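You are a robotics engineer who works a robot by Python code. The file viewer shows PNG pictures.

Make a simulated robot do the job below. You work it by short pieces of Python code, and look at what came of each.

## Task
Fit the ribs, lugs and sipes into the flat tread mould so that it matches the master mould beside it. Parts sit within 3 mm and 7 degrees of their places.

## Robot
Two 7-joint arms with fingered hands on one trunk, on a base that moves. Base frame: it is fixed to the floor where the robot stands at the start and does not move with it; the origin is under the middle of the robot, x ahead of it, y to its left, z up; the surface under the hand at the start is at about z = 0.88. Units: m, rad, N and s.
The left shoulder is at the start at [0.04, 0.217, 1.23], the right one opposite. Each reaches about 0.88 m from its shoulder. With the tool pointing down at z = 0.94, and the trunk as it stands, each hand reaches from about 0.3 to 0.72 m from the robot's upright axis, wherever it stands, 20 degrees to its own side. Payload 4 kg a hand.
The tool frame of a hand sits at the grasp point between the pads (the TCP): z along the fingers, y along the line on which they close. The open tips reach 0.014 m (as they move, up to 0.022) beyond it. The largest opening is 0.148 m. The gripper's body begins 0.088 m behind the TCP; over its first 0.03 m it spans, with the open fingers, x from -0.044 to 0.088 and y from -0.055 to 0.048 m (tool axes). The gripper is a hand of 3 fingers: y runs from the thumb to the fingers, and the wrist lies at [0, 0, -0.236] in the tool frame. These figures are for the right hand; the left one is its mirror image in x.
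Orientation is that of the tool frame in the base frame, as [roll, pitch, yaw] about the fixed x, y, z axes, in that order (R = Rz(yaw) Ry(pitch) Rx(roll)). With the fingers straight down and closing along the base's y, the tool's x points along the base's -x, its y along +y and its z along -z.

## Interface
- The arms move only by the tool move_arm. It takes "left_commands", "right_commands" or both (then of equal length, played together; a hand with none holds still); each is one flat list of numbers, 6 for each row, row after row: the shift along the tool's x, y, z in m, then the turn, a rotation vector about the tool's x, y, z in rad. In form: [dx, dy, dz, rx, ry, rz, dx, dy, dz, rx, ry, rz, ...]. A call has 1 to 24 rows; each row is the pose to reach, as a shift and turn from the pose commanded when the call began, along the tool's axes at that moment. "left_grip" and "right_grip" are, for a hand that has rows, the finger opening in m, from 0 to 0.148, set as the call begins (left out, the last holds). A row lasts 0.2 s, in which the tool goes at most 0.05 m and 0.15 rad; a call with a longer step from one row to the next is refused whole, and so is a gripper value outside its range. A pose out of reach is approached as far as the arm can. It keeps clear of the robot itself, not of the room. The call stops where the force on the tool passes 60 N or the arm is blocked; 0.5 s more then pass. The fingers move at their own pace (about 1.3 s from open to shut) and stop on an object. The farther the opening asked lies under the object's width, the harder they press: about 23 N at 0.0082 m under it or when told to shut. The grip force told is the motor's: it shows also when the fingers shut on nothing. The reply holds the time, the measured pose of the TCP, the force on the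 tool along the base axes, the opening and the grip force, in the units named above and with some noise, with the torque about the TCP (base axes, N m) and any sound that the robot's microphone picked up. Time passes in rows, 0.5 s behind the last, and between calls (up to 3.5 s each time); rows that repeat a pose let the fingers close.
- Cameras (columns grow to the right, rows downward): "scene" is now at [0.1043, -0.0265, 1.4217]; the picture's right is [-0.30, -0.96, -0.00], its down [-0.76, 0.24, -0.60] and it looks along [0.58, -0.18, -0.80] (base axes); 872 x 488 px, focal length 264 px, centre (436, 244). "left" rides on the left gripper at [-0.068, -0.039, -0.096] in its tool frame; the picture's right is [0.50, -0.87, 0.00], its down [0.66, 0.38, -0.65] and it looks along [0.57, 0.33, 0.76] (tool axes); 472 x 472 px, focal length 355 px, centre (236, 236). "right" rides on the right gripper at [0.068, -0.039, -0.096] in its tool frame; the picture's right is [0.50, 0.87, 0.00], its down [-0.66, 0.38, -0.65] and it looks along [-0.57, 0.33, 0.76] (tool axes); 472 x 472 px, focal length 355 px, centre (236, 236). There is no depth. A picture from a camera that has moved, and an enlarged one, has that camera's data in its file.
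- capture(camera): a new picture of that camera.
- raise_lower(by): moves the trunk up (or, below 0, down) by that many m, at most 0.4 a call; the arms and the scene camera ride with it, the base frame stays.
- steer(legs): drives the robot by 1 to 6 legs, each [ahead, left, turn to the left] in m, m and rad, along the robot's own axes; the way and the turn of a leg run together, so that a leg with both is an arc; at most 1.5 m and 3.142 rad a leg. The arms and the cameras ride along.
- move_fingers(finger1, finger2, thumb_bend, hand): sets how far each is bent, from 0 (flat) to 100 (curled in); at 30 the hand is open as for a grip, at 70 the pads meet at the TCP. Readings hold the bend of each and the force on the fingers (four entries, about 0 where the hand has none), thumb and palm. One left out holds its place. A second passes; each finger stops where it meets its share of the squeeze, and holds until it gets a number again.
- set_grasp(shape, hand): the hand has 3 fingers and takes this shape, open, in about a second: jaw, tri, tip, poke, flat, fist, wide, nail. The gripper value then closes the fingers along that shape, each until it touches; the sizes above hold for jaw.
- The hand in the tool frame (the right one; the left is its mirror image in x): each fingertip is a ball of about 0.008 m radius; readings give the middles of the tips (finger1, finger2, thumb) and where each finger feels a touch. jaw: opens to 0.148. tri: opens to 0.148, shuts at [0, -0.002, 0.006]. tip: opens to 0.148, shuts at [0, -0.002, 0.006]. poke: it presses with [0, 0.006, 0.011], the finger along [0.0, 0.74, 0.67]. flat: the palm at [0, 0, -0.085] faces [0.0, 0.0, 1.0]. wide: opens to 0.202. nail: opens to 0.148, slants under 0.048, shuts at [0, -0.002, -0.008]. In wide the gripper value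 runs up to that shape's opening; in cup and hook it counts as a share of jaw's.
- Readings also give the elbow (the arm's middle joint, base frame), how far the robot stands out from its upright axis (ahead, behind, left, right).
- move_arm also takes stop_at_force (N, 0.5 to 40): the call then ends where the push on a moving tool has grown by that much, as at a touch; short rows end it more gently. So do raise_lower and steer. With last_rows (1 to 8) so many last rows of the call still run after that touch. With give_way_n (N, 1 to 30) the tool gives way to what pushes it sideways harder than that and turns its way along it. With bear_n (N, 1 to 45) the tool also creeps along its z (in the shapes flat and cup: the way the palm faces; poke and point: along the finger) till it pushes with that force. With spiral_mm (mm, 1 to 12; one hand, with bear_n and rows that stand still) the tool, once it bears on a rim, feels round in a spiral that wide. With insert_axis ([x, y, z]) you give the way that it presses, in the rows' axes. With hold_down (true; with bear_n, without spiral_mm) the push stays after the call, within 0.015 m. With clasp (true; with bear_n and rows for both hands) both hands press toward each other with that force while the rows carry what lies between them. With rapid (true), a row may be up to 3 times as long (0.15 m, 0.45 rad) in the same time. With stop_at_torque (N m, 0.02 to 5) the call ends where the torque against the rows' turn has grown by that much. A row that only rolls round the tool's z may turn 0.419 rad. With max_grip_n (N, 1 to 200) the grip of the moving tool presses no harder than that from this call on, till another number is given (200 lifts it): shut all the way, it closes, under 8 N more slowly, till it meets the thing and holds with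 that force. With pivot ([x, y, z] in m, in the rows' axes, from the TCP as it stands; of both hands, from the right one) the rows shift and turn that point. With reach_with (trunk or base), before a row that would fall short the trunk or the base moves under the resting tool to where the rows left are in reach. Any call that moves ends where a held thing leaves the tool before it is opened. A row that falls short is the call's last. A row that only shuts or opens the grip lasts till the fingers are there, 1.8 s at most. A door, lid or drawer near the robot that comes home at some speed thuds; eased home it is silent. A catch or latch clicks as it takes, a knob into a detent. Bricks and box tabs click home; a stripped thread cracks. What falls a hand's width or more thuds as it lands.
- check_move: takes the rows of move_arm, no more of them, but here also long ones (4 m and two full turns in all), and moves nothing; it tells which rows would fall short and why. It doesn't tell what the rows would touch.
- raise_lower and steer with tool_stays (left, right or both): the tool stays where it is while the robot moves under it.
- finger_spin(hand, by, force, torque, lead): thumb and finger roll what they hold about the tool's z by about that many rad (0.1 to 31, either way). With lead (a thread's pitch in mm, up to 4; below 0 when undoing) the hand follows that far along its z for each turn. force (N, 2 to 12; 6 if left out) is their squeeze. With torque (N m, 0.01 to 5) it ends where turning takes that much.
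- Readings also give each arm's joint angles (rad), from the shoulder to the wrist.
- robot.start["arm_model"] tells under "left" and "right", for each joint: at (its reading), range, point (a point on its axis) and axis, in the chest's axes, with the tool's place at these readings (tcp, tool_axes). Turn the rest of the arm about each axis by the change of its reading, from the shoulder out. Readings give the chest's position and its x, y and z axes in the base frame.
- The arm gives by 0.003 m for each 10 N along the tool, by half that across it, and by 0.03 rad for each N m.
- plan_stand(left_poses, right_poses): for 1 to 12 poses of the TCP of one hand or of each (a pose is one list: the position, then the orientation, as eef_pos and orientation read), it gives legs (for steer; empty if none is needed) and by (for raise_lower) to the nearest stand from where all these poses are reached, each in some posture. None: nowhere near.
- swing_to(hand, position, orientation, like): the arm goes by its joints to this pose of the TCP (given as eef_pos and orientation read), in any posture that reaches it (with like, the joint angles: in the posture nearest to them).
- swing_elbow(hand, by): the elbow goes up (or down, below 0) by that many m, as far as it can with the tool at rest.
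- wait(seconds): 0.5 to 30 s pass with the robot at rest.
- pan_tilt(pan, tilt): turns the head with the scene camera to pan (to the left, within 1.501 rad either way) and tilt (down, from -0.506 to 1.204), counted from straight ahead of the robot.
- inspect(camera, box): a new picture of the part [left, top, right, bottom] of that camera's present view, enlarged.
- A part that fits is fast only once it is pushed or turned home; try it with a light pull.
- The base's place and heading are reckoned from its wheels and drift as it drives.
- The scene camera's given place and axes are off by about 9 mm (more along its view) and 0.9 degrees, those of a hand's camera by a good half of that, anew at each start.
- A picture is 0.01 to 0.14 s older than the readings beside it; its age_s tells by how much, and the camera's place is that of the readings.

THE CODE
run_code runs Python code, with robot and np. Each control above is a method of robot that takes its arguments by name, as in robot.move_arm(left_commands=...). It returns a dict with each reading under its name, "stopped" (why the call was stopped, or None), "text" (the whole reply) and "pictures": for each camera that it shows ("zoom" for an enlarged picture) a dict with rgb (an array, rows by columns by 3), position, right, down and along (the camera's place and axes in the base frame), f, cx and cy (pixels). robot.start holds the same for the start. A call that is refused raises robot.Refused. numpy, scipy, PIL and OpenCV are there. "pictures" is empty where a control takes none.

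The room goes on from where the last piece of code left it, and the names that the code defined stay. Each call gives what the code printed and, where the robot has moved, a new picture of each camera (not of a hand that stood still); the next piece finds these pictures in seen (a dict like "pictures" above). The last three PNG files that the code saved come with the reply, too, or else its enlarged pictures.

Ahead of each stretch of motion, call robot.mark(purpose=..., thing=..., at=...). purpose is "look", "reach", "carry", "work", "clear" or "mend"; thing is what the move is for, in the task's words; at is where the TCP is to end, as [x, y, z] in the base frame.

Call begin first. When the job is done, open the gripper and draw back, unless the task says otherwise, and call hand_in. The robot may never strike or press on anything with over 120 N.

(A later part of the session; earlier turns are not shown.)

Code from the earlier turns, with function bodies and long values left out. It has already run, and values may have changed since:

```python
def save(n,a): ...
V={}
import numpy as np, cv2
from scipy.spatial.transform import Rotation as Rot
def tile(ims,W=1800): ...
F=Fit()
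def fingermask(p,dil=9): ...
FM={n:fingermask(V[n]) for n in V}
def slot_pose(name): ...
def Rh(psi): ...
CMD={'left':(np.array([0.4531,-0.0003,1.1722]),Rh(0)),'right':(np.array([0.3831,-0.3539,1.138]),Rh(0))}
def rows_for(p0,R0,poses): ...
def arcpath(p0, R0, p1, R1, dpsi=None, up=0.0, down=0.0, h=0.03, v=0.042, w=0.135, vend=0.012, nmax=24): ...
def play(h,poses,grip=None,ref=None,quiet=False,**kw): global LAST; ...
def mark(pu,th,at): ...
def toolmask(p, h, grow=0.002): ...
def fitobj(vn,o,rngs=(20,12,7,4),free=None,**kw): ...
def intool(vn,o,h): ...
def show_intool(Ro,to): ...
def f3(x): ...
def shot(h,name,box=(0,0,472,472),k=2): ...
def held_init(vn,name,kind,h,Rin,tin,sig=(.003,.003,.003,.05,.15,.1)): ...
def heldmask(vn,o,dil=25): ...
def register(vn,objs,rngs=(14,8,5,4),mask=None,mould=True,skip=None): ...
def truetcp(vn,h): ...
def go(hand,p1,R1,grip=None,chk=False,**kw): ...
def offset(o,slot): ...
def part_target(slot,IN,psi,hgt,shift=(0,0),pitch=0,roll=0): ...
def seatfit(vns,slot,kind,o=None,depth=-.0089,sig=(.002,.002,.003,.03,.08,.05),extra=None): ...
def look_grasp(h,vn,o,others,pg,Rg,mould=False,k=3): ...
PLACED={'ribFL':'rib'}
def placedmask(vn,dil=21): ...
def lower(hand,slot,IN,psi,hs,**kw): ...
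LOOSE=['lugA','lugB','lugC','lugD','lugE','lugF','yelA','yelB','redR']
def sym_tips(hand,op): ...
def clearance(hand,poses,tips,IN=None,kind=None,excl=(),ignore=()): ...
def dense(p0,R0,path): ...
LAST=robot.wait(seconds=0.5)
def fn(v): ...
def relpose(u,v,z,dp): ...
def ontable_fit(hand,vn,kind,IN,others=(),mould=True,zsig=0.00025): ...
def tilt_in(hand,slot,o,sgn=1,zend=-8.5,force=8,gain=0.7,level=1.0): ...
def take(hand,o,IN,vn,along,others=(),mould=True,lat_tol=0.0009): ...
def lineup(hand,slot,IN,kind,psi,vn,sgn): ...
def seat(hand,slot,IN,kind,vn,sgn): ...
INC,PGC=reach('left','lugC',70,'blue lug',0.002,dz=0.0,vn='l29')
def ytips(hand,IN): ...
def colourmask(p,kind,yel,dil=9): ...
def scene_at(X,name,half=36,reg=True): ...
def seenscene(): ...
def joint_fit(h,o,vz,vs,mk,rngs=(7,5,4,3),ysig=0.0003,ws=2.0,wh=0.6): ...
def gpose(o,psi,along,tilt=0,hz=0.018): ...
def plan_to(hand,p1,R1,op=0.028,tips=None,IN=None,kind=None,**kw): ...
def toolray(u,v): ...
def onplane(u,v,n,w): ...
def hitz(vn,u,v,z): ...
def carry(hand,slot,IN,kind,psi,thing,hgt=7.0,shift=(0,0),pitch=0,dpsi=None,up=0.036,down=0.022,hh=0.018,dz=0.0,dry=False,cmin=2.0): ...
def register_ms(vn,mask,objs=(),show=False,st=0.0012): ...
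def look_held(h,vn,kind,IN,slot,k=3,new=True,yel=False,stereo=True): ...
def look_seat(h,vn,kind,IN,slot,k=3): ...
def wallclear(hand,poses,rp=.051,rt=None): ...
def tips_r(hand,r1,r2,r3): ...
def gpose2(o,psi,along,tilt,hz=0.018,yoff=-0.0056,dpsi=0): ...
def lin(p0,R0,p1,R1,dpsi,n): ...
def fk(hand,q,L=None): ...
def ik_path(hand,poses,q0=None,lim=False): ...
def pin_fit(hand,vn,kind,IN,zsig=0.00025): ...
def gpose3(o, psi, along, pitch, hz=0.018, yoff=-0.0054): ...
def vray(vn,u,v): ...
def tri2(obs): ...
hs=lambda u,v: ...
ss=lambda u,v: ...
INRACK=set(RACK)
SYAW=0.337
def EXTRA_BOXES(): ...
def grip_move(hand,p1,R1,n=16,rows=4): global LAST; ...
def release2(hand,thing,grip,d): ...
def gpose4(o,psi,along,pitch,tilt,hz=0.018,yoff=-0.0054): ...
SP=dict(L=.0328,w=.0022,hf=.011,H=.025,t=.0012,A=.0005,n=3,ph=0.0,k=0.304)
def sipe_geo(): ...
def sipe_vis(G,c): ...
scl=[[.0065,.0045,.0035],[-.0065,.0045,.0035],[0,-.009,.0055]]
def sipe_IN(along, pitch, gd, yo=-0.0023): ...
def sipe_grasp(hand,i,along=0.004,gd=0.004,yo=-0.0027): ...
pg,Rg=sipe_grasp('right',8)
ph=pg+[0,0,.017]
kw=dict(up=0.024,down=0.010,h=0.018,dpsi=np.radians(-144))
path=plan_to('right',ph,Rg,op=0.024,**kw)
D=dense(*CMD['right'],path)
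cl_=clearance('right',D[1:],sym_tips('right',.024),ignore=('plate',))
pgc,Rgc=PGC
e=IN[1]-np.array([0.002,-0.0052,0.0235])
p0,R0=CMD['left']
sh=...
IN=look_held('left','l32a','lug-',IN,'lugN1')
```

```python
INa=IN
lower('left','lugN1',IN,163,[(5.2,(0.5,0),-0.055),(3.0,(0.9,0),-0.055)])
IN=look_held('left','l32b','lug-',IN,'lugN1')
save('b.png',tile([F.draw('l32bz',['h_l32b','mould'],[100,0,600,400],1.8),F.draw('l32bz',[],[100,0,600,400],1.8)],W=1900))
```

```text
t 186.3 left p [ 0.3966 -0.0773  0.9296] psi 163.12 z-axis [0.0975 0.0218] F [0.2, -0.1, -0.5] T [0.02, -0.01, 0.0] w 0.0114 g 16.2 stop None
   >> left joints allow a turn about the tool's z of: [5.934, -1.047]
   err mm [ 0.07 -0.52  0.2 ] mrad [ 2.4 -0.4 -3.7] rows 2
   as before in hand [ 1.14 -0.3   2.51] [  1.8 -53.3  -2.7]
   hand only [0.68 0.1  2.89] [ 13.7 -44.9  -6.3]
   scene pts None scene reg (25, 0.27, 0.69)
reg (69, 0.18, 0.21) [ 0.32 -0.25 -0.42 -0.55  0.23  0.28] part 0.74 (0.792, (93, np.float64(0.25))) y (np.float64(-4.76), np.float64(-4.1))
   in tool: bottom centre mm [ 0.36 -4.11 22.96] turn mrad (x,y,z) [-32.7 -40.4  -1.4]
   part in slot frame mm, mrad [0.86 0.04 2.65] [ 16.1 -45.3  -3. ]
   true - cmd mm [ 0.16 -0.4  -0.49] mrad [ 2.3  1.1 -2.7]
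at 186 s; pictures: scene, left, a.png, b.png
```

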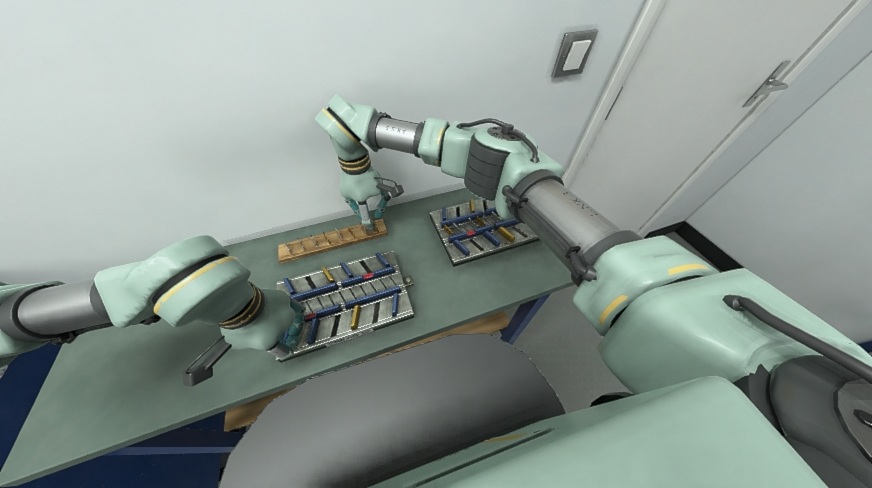

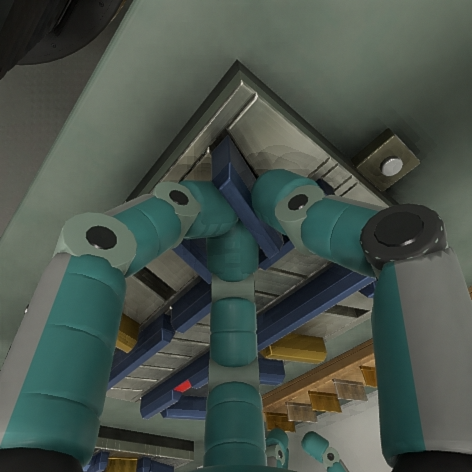

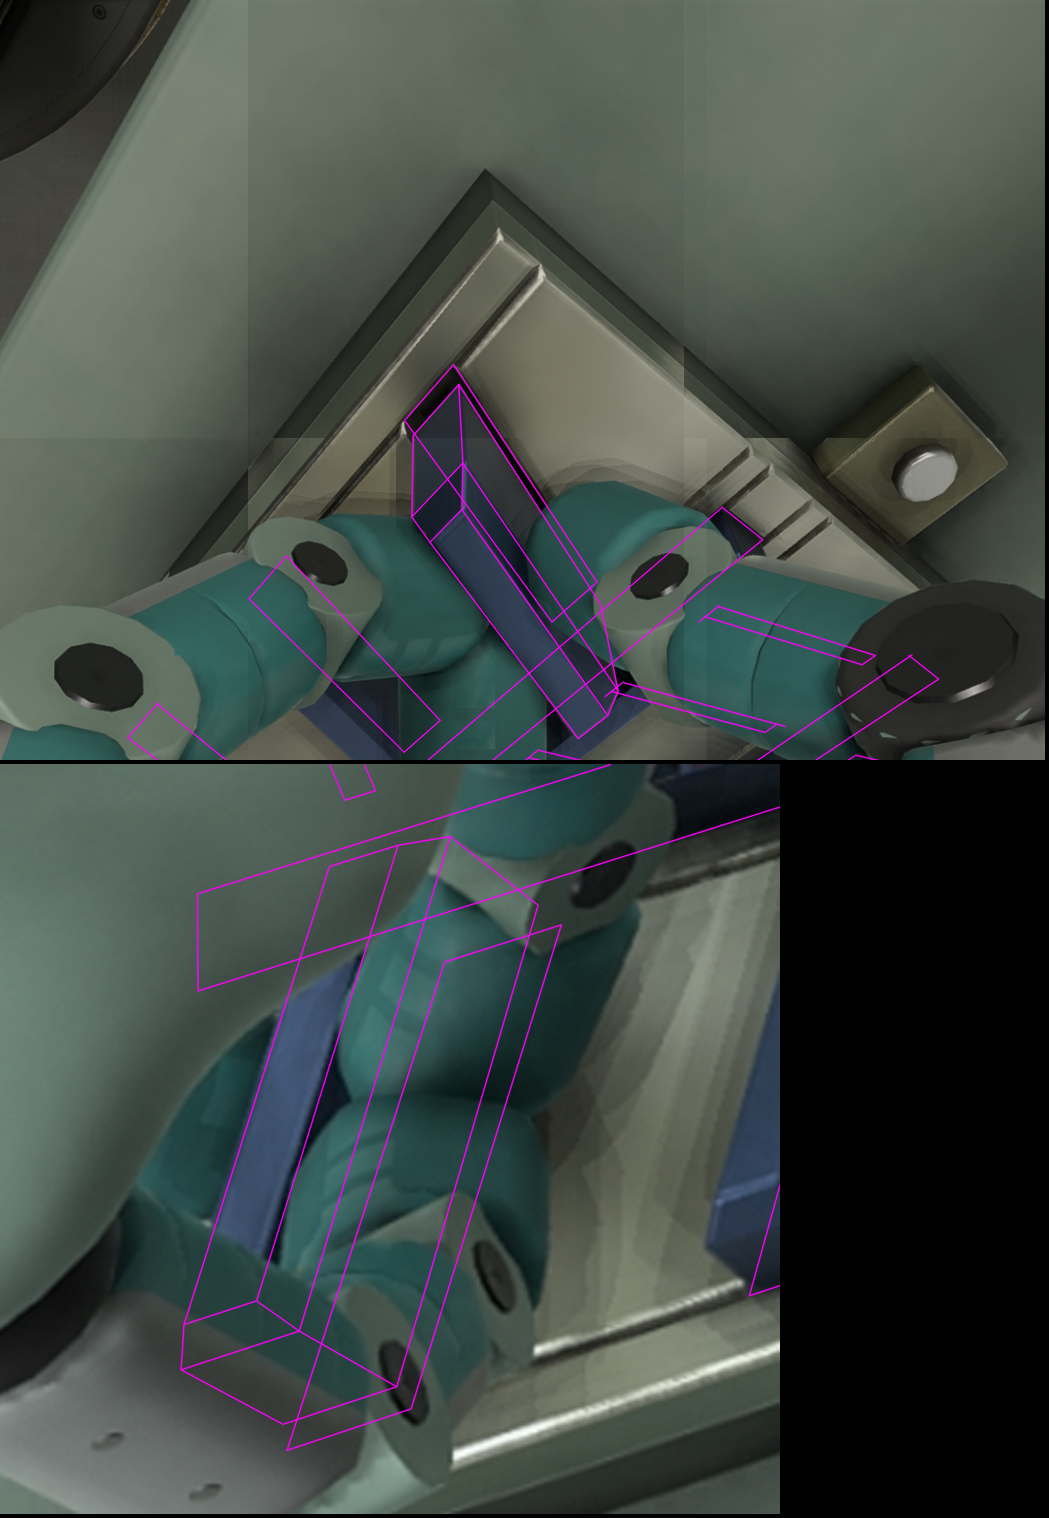

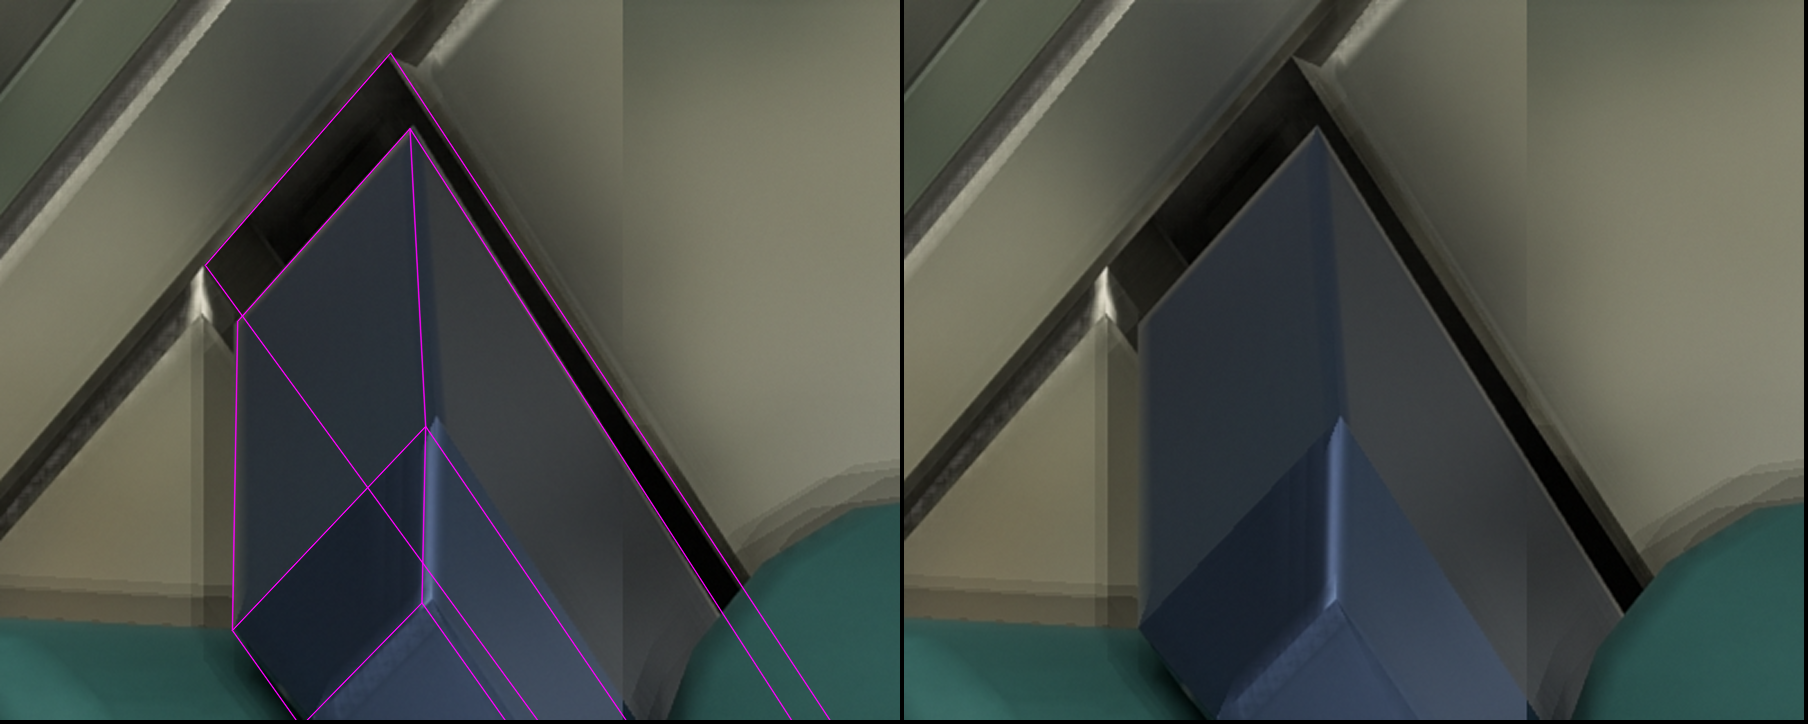

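```python
for z in(-8,-7):
    pe=part_target('lugN1',IN,163,z); print(z,[(k[1],v) for k,v,n in clearance('left',[pe],LAST['left_fingertips'])[:2]],[(k[1],v) for k,v,n in clearance('left',[(pe[0]+[0,0,.002],pe[1])],sym_tips('left',.024))[:3]])
tilt_in('left','lugN1','h_l32b',-1,zend=-7.8,gain=0.8)
tt=look_seat('left','l32c','lug-',IN,'lugN1'); save('a.png',F.draw('l32c',['h_l32c','mould'],[400,200,1100,900],0.9))
```

```text
-8 [('plate', 2.5), ('lugN2', 9.1)] [('plate', 2.1), ('ribNL', 3.5), ('lugN2', 6.3)]
-7 [('plate', 3.5), ('lugN2', 9.7)] [('plate', 3.1), ('ribNL', 4.1), ('lugN2', 6.8)]
t 188.5 left p [ 0.3958 -0.0762  0.919 ] psi 163.16 z-axis [0.0559 0.0327] F [-0.9, -1.3, -0.2] T [-0.01, 0.02, -0.01] w 0.0114 g 15.7 stop None
   >> left joints allow a turn about the tool's z of: [5.934, -1.047]
   err mm [-0.95  1.03  0.46] mrad [-2.2 -3.2  1.8] rows 9
   reg (78, 0.17, 0.24) [ 0.55 -0.82 -0.37 -1.02 -0.31 -0.22]
   if unmoved in hand [ 0.04  0.3  -7.63] [14.9 -3.6 -1.7]
   fitted (34, np.float64(0.58)) [ 0.04  0.31 -7.57] [10.6 -3.3  5.9]
   true - cmd mm [0.15 0.29 0.18] mrad [-2.1 -3.1  1.6]
at 188 s; pictures: scene, left, a.png
```

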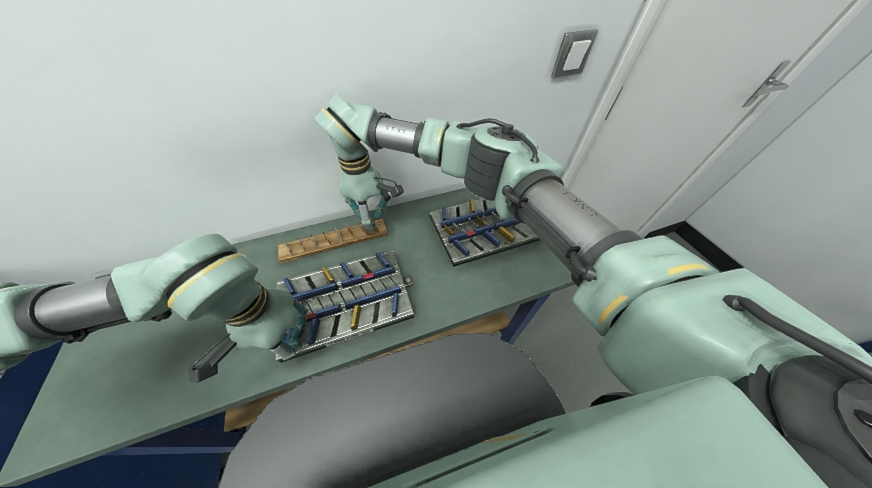

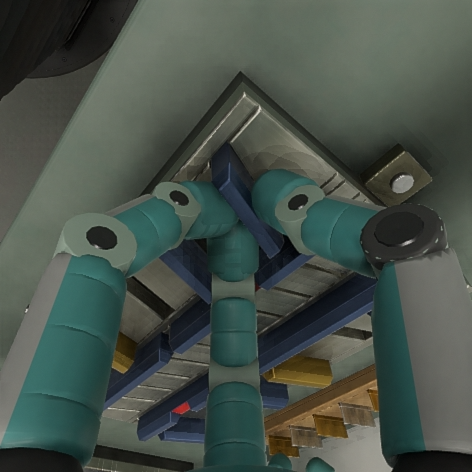

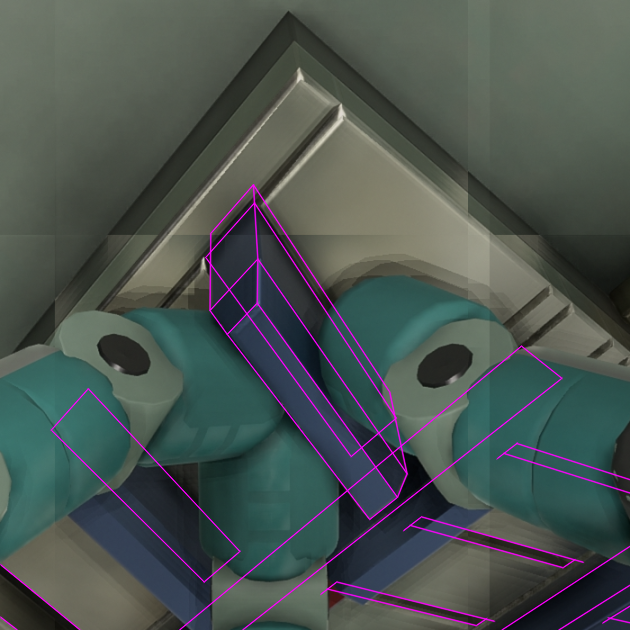

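```python
CMD['left']=tt
release2('left','blue lug',0.024,[0,0,0.002])
PLACED['lugN1']='lug-'
shot('left','l32d',k=3); register('l32d',[],rngs=(12,8),mask=FM['l32d']|placedmask('l32d')); print(register_ms('l32d',FM['l32d']|placedmask('l32d')))
print(seatfit(['l32d'],'lugN1','lug-')); CMD['left']=truetcp('l32d','left')
save('a.png',F.draw('l32d',['in_lugN1','mould'],[400,200,1100,900],0.9))
pg,Rg=sipe_grasp('left',1); p0,R0=CMD['left']
INl=(np.diag([1,-1,-1.]),np.array([-.004,-.0023,.0252]))
pe=part_target('sipe5',INl,199,-6)
pa=lin(p0,R0,pg+[0,0,.03],Rg,36,6)+[(pg,Rg)]+lin(pg+[0,0,.03],Rg,*pe,0,6)
print(robot.check_move(left_commands=rows_for(p0,R0,pa))['text'][:600])
for q,e,r in ik_path('left',pa,lim=True)[5:]: print(np.round(q,2),np.round(e,3),round(r,3))
```

```text
t 190.4 left p [ 0.3954 -0.0765  0.921 ] psi 163.16 z-axis [0.0559 0.0327] F [0.9, -0.8, -0.2] T [0.01, 0.03, 0.01] w 0.0234 g 0.2 stop None
   >> left joints allow a turn about the tool's z of: [5.934, -1.047]
   tips [[-0.0166, 0.0102, 0.0071], [0.0169, 0.0099, 0.0056], [0.0002, -0.0196, 0.0054]] [0.0, 0.0, 0.0, 0.0, 0.0, 0.0]
((100, 0.19, 0.23), array([ 0.7 , -0.56,  0.02, -1.4 , -1.18, -0.8 ]))
(np.float64(0.24), array([ 0.02,  0.26, -9.12]), array([22.7, -4. ,  2.1]), array([0.95, 0.85, 1.09]))
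every row is in reach
left fingertips at the last pose, as now bent (base frame): [[0.452, -0.164, 0.917], [0.484, -0.153, 0.917], [0.458, -0.13, 0.917]]
[ 1.35  0.51 -1.33  1.32 -2.47  2.03  2.02] [0.419 0.117 1.161] 0.0
[ 1.3   0.5  -1.33  1.3  -2.48  1.97  2.03] [0.416 0.114 1.143] 0.0
[ 1.33  0.54 -1.34  1.47 -2.47  2.03  2.13] [0.413 0.127 1.157] 0.0
[ 1.32  0.55 -1.36  1.61 -2.47  2.04  2.25] [0.409 0.133 1.152] 0.0
[ 1.31  0.56 -1.37  1.73 -2.47  2.05  2.36] [0.407 0.135 1.148] 0.0
[ 1.3   0.56 -1.39  1.84 -2.48  2.05  2.47] [0.406 0.135 1.145] 0.0
[ 1.29  0.55 -1.41  1.94 -2.48  2.05  2.58] [0.407 0.131 1.141] 0.0
[ 1.28  0.53 -1.43  2.03 -2.49  2.06  2.69] [0.41  0.124 1.137] 0.0
at 190 s; pictures: scene, left, a.png
```

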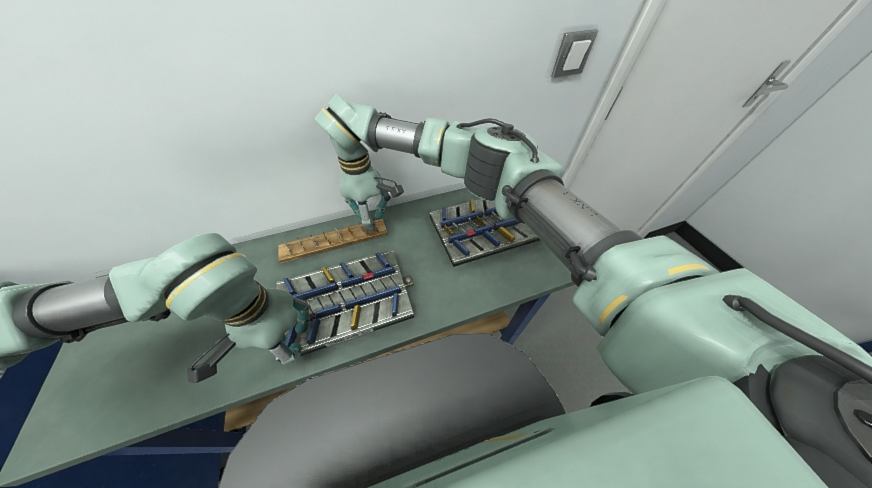

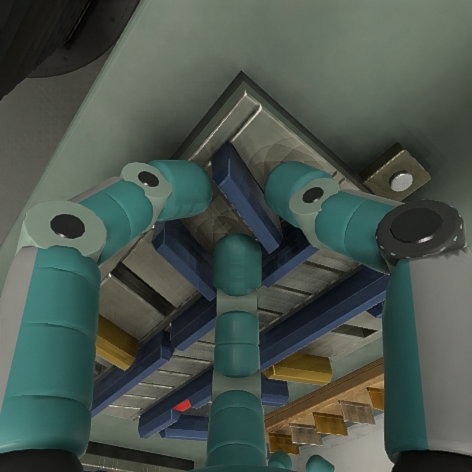

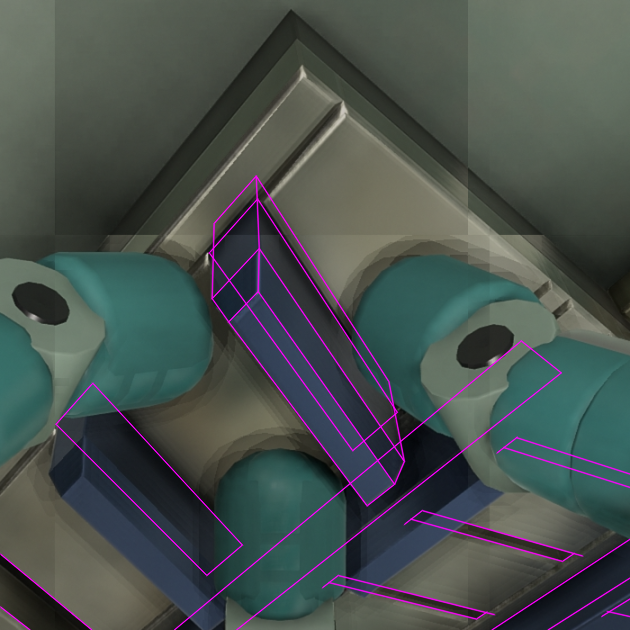

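```python
def sipe_grasp(hand,i,along=0.004,gd=0.004,yo=-0.0027):
    Ro,to=F.pose('rs%d'%i); psi=SYAW+(0 if hand=='right' else np.pi); R=Rh(psi)
    top=to+Ro@[0,0,SP['H']-gd]; return top-R@[along,yo,.0042],R
INp=sipe_IN(.004,0,.004); print(clearance('left',[part_target('sipe5',INp,199,-7)],[[-x,y,z] for x,y,z in scl]))
pg,Rg=sipe_grasp('left',1); ph=pg+[0,0,.017]
kw=dict(up=0.024,down=0.010,h=0.018)
path=plan_to('left',ph,Rg,op=0.024,**kw); print(clearance('left',[(pg,Rg)],sym_tips('left',.024)))
D=dense(*CMD['left'],path); cl_=clearance('left',D[1:],sym_tips('left',.024),ignore=('plate',))
assert min(c[1] for c in cl_)>1 and wallclear('left',D,rp=.05)[0]>5
mark('reach','silver sipe',pg); go('left',ph,Rg,**kw); PG1=(pg,Rg)
shot('left','l33',k=3)
save('a.png',F.draw('l33',['rs1','rs2','rs3','mould'],sc=0.9))
```

```text
[(('fingers', 'ribNL'), 1.8, 0), (('fingers', 'ribFL'), 1.9, 0), (('fingers', 'plate'), 4.7, 0), (('fingers', 'ribNR'), 4.7, 0)]
rows 10 clear [(('fingers', 'lugN1'), 2.7, 0), (('fingers', 'ribNL'), 6.5, 0), (('fingers', 'lugN2'), 8.2, 0), (('fingers', 'rs1'), 8.3, 39)] wall (30.7, 'f2', 39, 40)
   z [np.float64(0.937), np.float64(0.951), np.float64(0.955), np.float64(0.956), np.float64(0.956), np.float64(0.954), np.float64(0.951), np.float64(0.947), np.float64(0.939), np.float64(0.928)]
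   every row is in reach
[(('fingers', 'rs2'), 2.8, 0), (('fingers', 'rack'), 2.9, 0), (('fingers', 'rs1'), 3.6, 0), (('fingers', 'rs3'), 27.4, 0)]
t 192.9 left p [ 0.6299 -0.0615  0.929 ] psi -161.21 z-axis [0.0001 0.0028] F [0.0, 0.0, 0.1] T [0.0, 0.02, 0.0] w 0.0234 g 0.1 stop None
   >> left joints allow a turn about the tool's z of: [5.236, -1.222]
   err mm [ 1.33 -0.25  0.7 ] mrad [ 2.8 -0.1 -9. ] rows 10
at 193 s; pictures: scene, left, a.png
```

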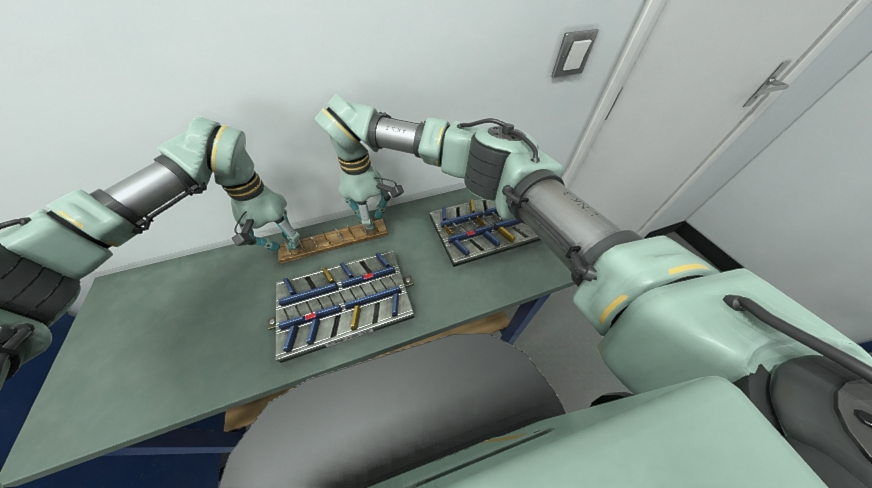

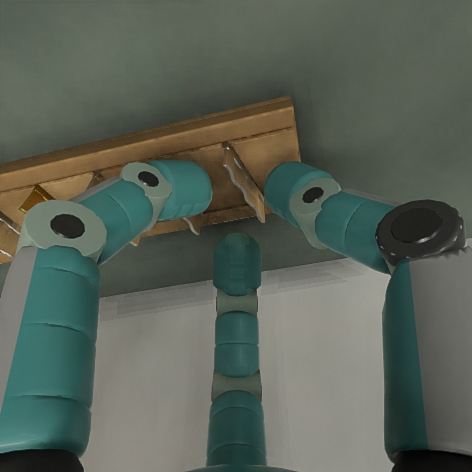

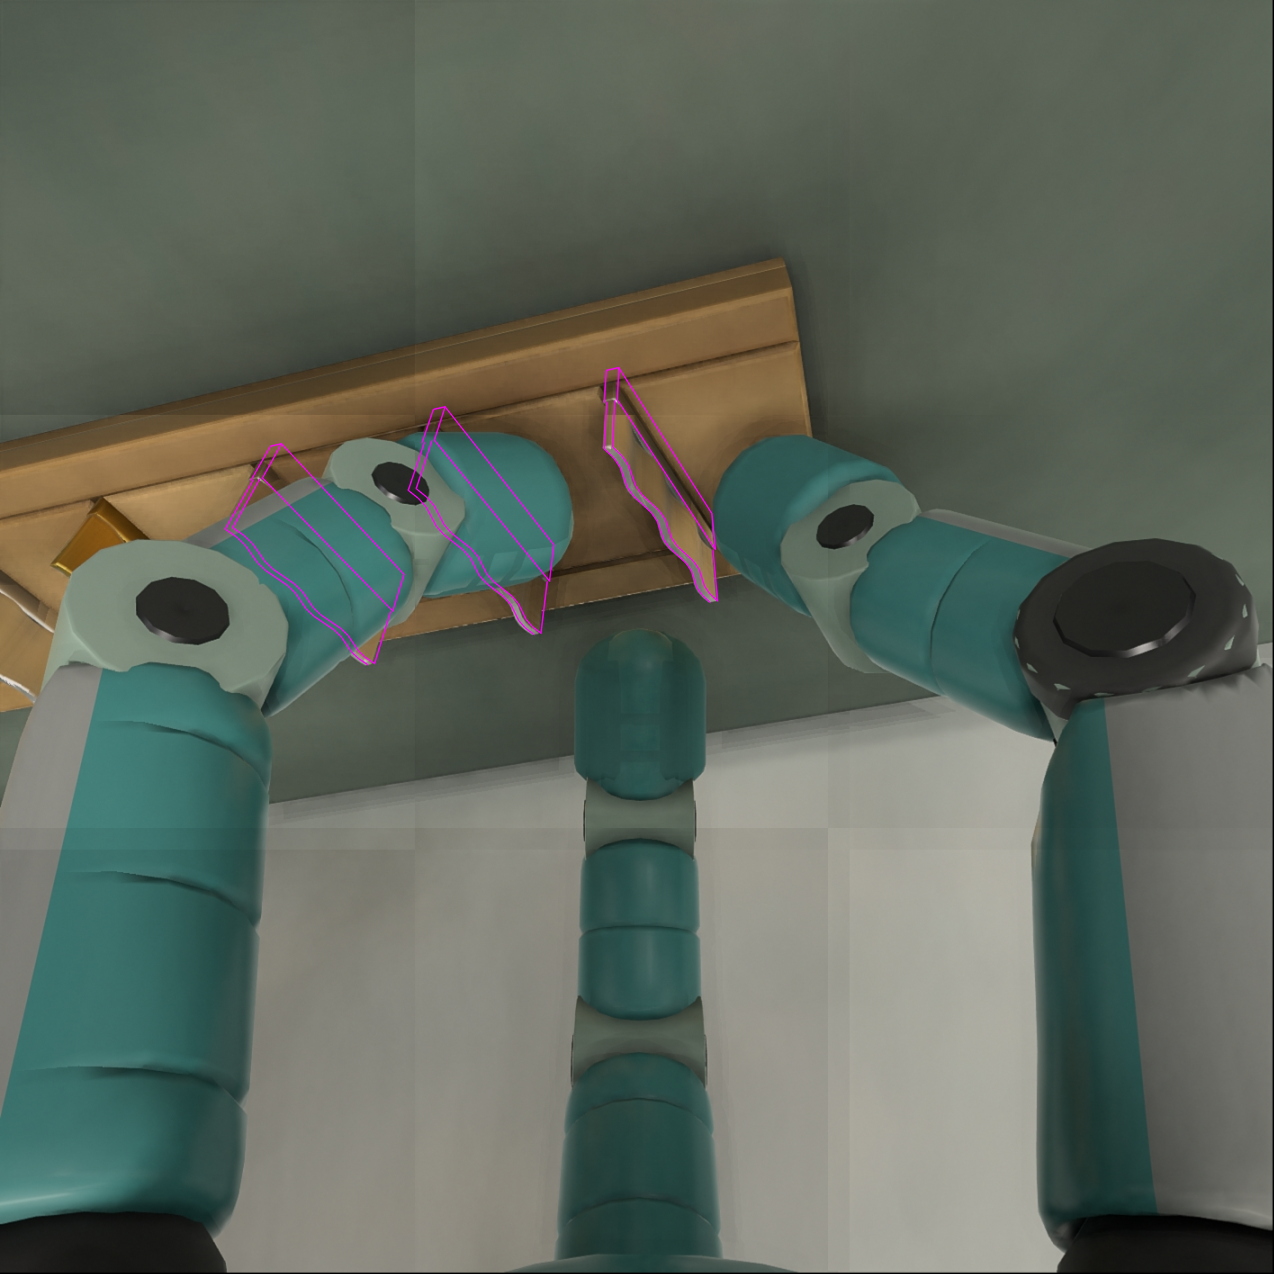

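```python
def reg_rack(vn,hand,ids,st=0.001):
    pid='n.'+V[vn]['pid']; objs=['rs%d'%i for i in ids]; old=F.pr[pid][1].copy(); F.pr[pid][1][:]=[.0015]*3+[.003]*3; res=[]
    for s in [np.r_[a,b,0,0,0,0] for a in(-st,0,st) for b in(-st,0,st)]:
        F.v[pid][:]=s
        for rng in(9,6,4,3):
            for o in objs: F.match(vn,o,rng,step=8,mask=FM[vn],zmin=.8955)
            e=F.solve([pid],[m for m in F.M if m['v']==vn and m['o'] in objs],sig=max(1,rng/5),iters=2)
        n=sum(len(m['q']) for m in F.M if m['v']==vn and m['o'] in objs); res.append((n/(1+e),n,round(e,2),F.v[pid].copy()))
    b=max(res,key=lambda r:r[0]); F.v[pid][:]=b[3]; F.pr[pid][1][:]=old; return b[1],b[2],np.round(b[3]*1000,2)
def look_rack(hand,vn,i,pg,Rg):
    shot(hand,vn,k=3); ids=[j for j in sorted(INRACK) if abs(j-i)<=3]
    print('reg',*reg_rack(vn,hand,ids)); CMD[hand]=truetcp(vn,hand); IN=intool(vn,'rs%d'%i,hand); show_intool(*IN)
    print('   off target mm',np.round(Rg.T@(CMD[hand][0]-pg)*1000,2),'mrad',np.round(Rot.from_matrix(Rg.T@CMD[hand][1]).as_rotvec()*1000,1))
    save('a.png',F.draw(vn,['rs%d'%j for j in ids],[350,200,1250,950],1.2)); return IN
pg,Rg=sipe_grasp('right',8)
look_rack('right','r31',8,pg,Rg)
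mark('reach','gold sipe',pg)
poses=[(pg+[0,0,.012],Rg),(pg+[0,0,.005],Rg),(pg,Rg)]
play('right',poses,grip=0.020,ref=CMD['right'],stop_at_force=3); CMD['right']=poses[-1]
IN=look_rack('right','r32',8,pg,Rg)
```

```text
reg 286 0.55 [ 0.36 -0.04 -1.17  1.25 -0.07 -0.43]
   in tool: bottom centre mm [ 4.74 -2.94 44.07] turn mrad (x,y,z) [-1.6  1.6  2. ]
   off target mm [ -0.67   0.31 -18.87] mrad [ 1.7 -1.3 -1.6]
t 194.1 right p [ 0.6433 -0.2636  0.9118] psi 19.46 z-axis [ 0.0018 -0.0021] F [1.1, 0.0, 0.3] T [-0.01, -0.02, -0.01] w 0.0191 g 0.0 stop None
   >> right joints allow a turn about the tool's z of: [1.571, -4.712]
   err mm [-0.51 -0.64  0.53] mrad [-2.1 -1.8  2.6] rows 3
reg 308 0.55 [ 0.57  0.77 -1.14  1.78 -0.28 -1.3 ]
   in tool: bottom centre mm [ 4.32 -2.52 25.27] turn mrad (x,y,z) [-0.8  2.4  1.2]
   off target mm [-0.26 -0.16 -0.08] mrad [ 0.9 -2.  -0.8]
at 194 s; pictures: scene, right, a.png
```

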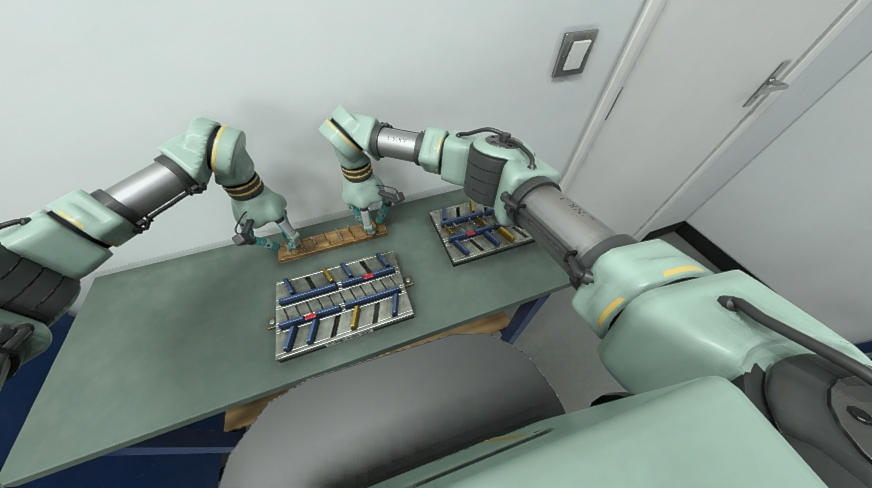

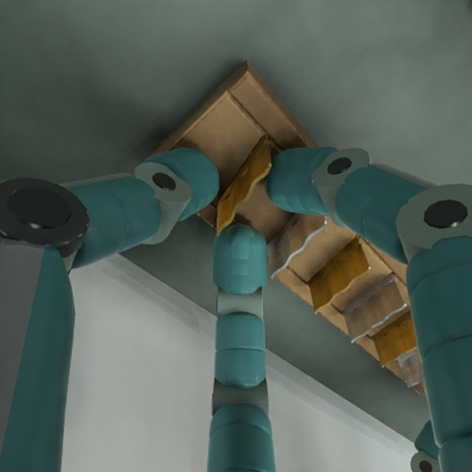

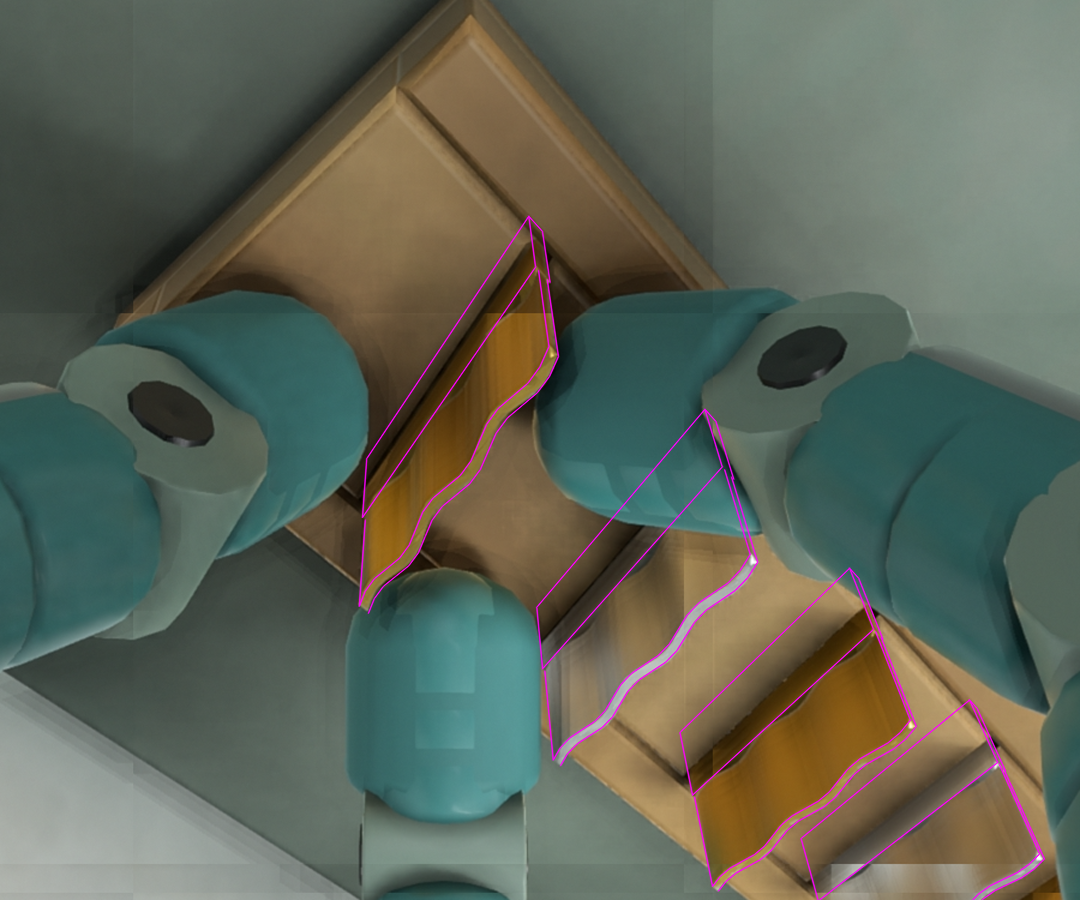

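```python
grip_move('right',*CMD['right'],n=14,rows=4); print(LAST['right_mean force'],LAST['right_bend'])
shot('right','r33',k=3); print(reg_rack('r33','right',[5,6,7]))
shot('right','r33z',box=(165,105,313,253),k=6); FM['r33z']=toolmask(V['r33z'],'right',-0.0008)|fingermask(V['r33z'],13)
held_init('r33z','h_r33','sipe','right',*IN,sig=(.001,.001,.0004,.05,.1,.02))
print(fitobj('r33z','h_r33',(16,10,6,4),zmin=.8955),F.v['o.h_r33']-F.v['o.rs8']); show_intool(*intool('r33z','h_r33','right'))
save('a.png',tile([F.draw('r33z',['h_r33']),F.draw('r33z',['rs8'])]))
```

```text
t 195.5 right p [ 0.6435 -0.2641  0.9119] psi 19.46 z-axis [ 0.0018 -0.0021] F [-0.4, -0.3, 0.8] T [-0.02, 0.0, 0.01] w 0.0018 g 13.7 stop None
   tips [[0.0055, 0.0035, 0.005], [-0.0059, 0.0039, 0.0047], [-0.0001, -0.0079, 0.006]] [13.4, 13.4, 0.0, 0.0, 14.0, 0.0] [[0.0035, 0.0025, 0.0047], [-0.0031, 0.0016, 0.0052], [-0.0003, -0.0026, 0.0052]]
[0.01, -0.07, 0.12] [71.0, 71.0, 70.0]
(144, np.float64(0.42), array([ 0.53,  0.46, -0.67, -0.62, -0.58,  0.08]))
(43, np.float64(1.0)) [ 0.     -0.0003  0.0006  0.0025  0.006   0.0024]
   in tool: bottom centre mm [ 4.23 -1.91 25.25] turn mrad (x,y,z) [-9.2  4.6 -0.1]
at 196 s; pictures: scene, right, a.png
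```

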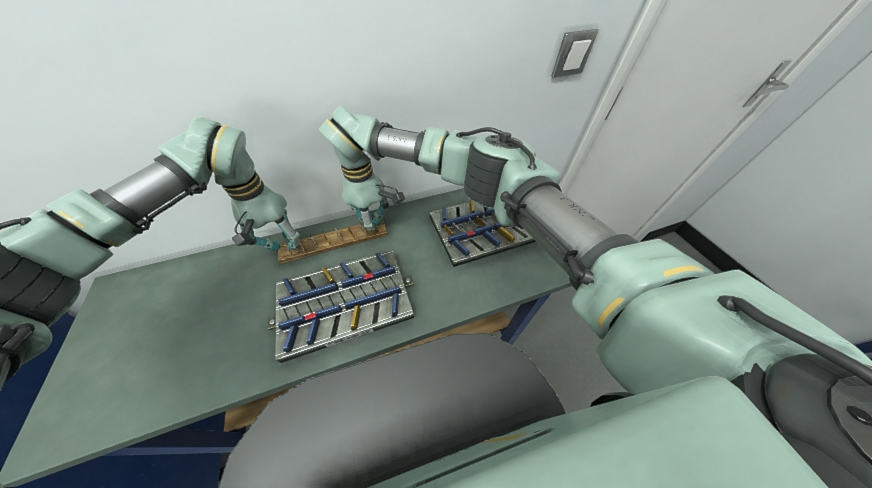

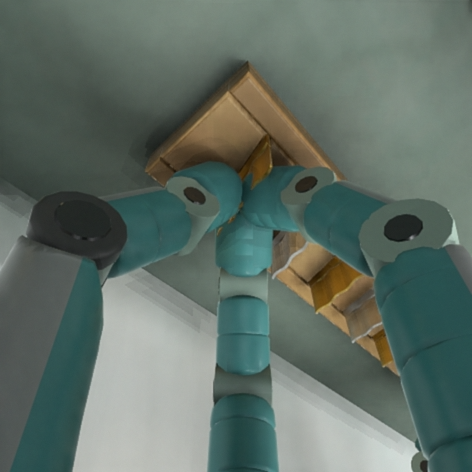

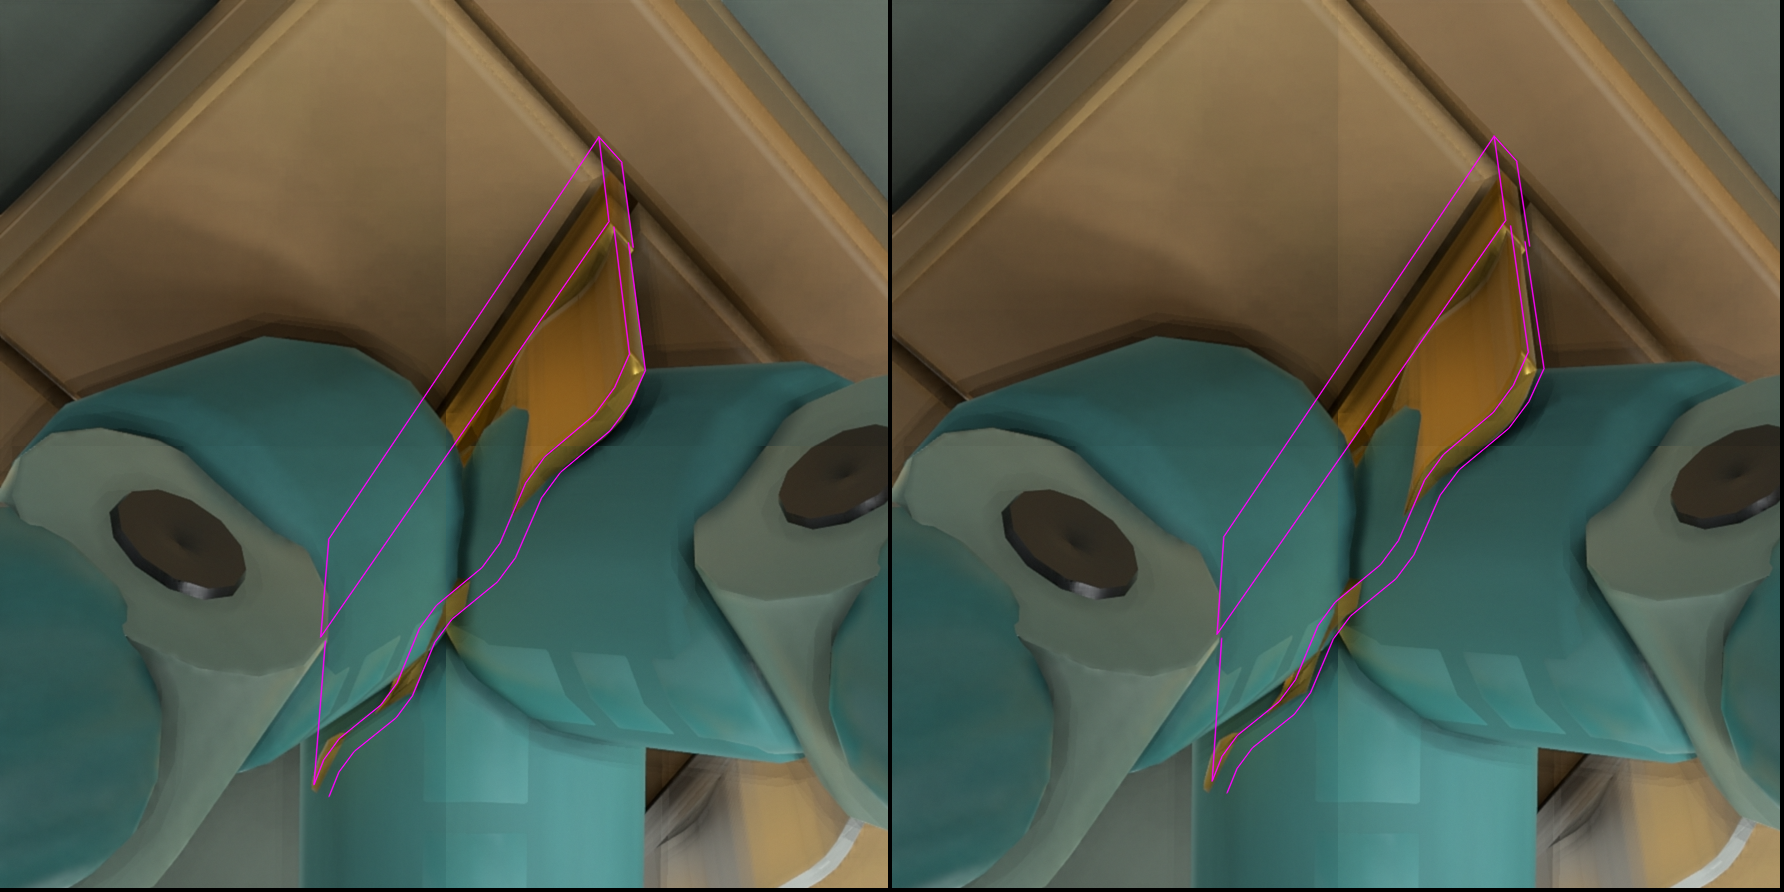

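```python
IN=intool('r33z','h_r33','right'); CMD['right']=truetcp('r33','right'); INRACK.discard(8)
def carry_sipe(hand,slot,IN,thing,hgt=7.0,pitch=-0.09,shift=(0.6,0),dry=False):
    psi=19 if hand=='right' else 199; p0,R0=CMD[hand]; pre=[(p0+[0,0,.004],R0),(p0+[0,0,.012],R0)]
    pT,RT_=part_target(slot,IN,psi,hgt,shift,pitch); path=pre+arcpath(*pre[-1],pT,RT_,up=0.028,down=0.015,h=0.008)
    D=dense(p0,R0,path); cl_=clearance(hand,D[9:],LAST[hand+'_fingertips'],IN,'sipe'); print(len(path),cl_,wallclear(hand,D,rp=.048),[round(float(p[2]),3) for p,R in path])
    if dry: return
    assert min(c[1] for c in cl_)>2.5
    assert 'every row' in robot.check_move(**{hand+'_commands':rows_for(p0,R0,path)})['text']
    mark('carry',thing,part_target(slot,IN,psi,-6)[0]); play(hand,path,ref=CMD[hand]); CMD[hand]=path[-1]; print('   tips',LAST[hand+'_fingertips'])
carry_sipe('right','sipe7',IN,'gold sipe')
vn='r34a'; h='right'; o='h_'+vn
shot(h,vn,k=3); held_init(vn,o,'sipe',h,*IN)
register(vn,[],rngs=(16,12,8),mask=FM[vn]|heldmask(vn,o,35)|placedmask(vn,35)); held_init(vn,o,'sipe',h,*IN)
print(register_ms(vn,FM[vn]|heldmask(vn,o,30)|placedmask(vn),show=True)); held_init(vn,o,'sipe',h,*IN); print(offset(o,'sipe7'))
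shot(h,vn+'z',box=(165,90,313,238),k=6); FM[vn+'z']=toolmask(V[vn+'z'],h,-0.0008)|fingermask(V[vn+'z'],13)
scene_at(slot_pose('sipe7')[0],vn+'s')
save('a.png',F.draw(vn,[o,'mould'],[0,0,1416,900],1.2)); save('b.png',tile([F.draw(vn+'z',[o,'mould']),F.draw(vn+'s',[o,'mould'],[300,100,580,380],3)]))
```

```text
11 [(('part', 'ribFR'), 5.1, 34), (('part', 'plate'), 5.5, 34), (('part', 'ribNR'), 6.3, 32), (('fingers', 'ribNR'), 11.0, 34)] (27.0, 'wrist', 3, 44) [0.916, 0.924, 0.941, 0.955, 0.957, 0.958, 0.957, 0.956, 0.954, 0.947, 0.936]
t 198.1 right p [ 0.4625 -0.1884  0.934 ] psi 19.19 z-axis [0.0864 0.0221] F [-0.2, 0.8, -0.5] T [0.0, 0.0, 0.02] w 0.0018 g 13.9 stop None
   >> right joints allow a turn about the tool's z of: [0.873, -5.585]
   err mm [-1.11  0.71 -2.15] mrad [-0.4  5.8 -4.3] rows 11
   tips [[0.0055, 0.0035, 0.005], [-0.0059, 0.0039, 0.0047], [0.0001, -0.0093, 0.0064]]
(131, 0.71, 0.99) [-0.2   0.72  0.67  0.21 -0.79 -0.59]
(112, 0.74, 1.17) [-0.3  -0.29  0.11  4.41  1.3  -2.01]
(125, 1.32, 1.37) [-0.49  0.43  0.15  2.2  -1.52 -3.04]
(117, 0.56, 1.0) [ 0.01  1.36 -0.24  2.41 -1.11  0.88]
(59, 0.92, 1.33) [-0.53 -1.49  2.07 -1.02  3.37  0.16]
(110, 0.89, 1.34) [ 0.08 -0.04  0.11  3.43  0.67  1.81]
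(133, 0.73, 1.02) [-0.21  0.72  0.68  0.18 -0.82 -0.59]
(44, 0.62, 1.11) [ 0.71 -1.14  1.68 -0.09 -0.21  2.66]
(101, 0.66, 1.08) [ 0.96  0.39 -0.27  1.47  1.79  6.38]
(124, 1.05, 1.23) [ 0.92  1.17 -0.02 -2.65 -1.47  0.77]
((133, 0.73, 1.02), array([-0.21,  0.72,  0.68,  0.18, -0.82, -0.59]))
(array([-0.51,  1.4 ,  6.08]), array([ -0.4, -84.5,  -3.9]))
at 198 s; pictures: scene, right, a.png, b.png
```

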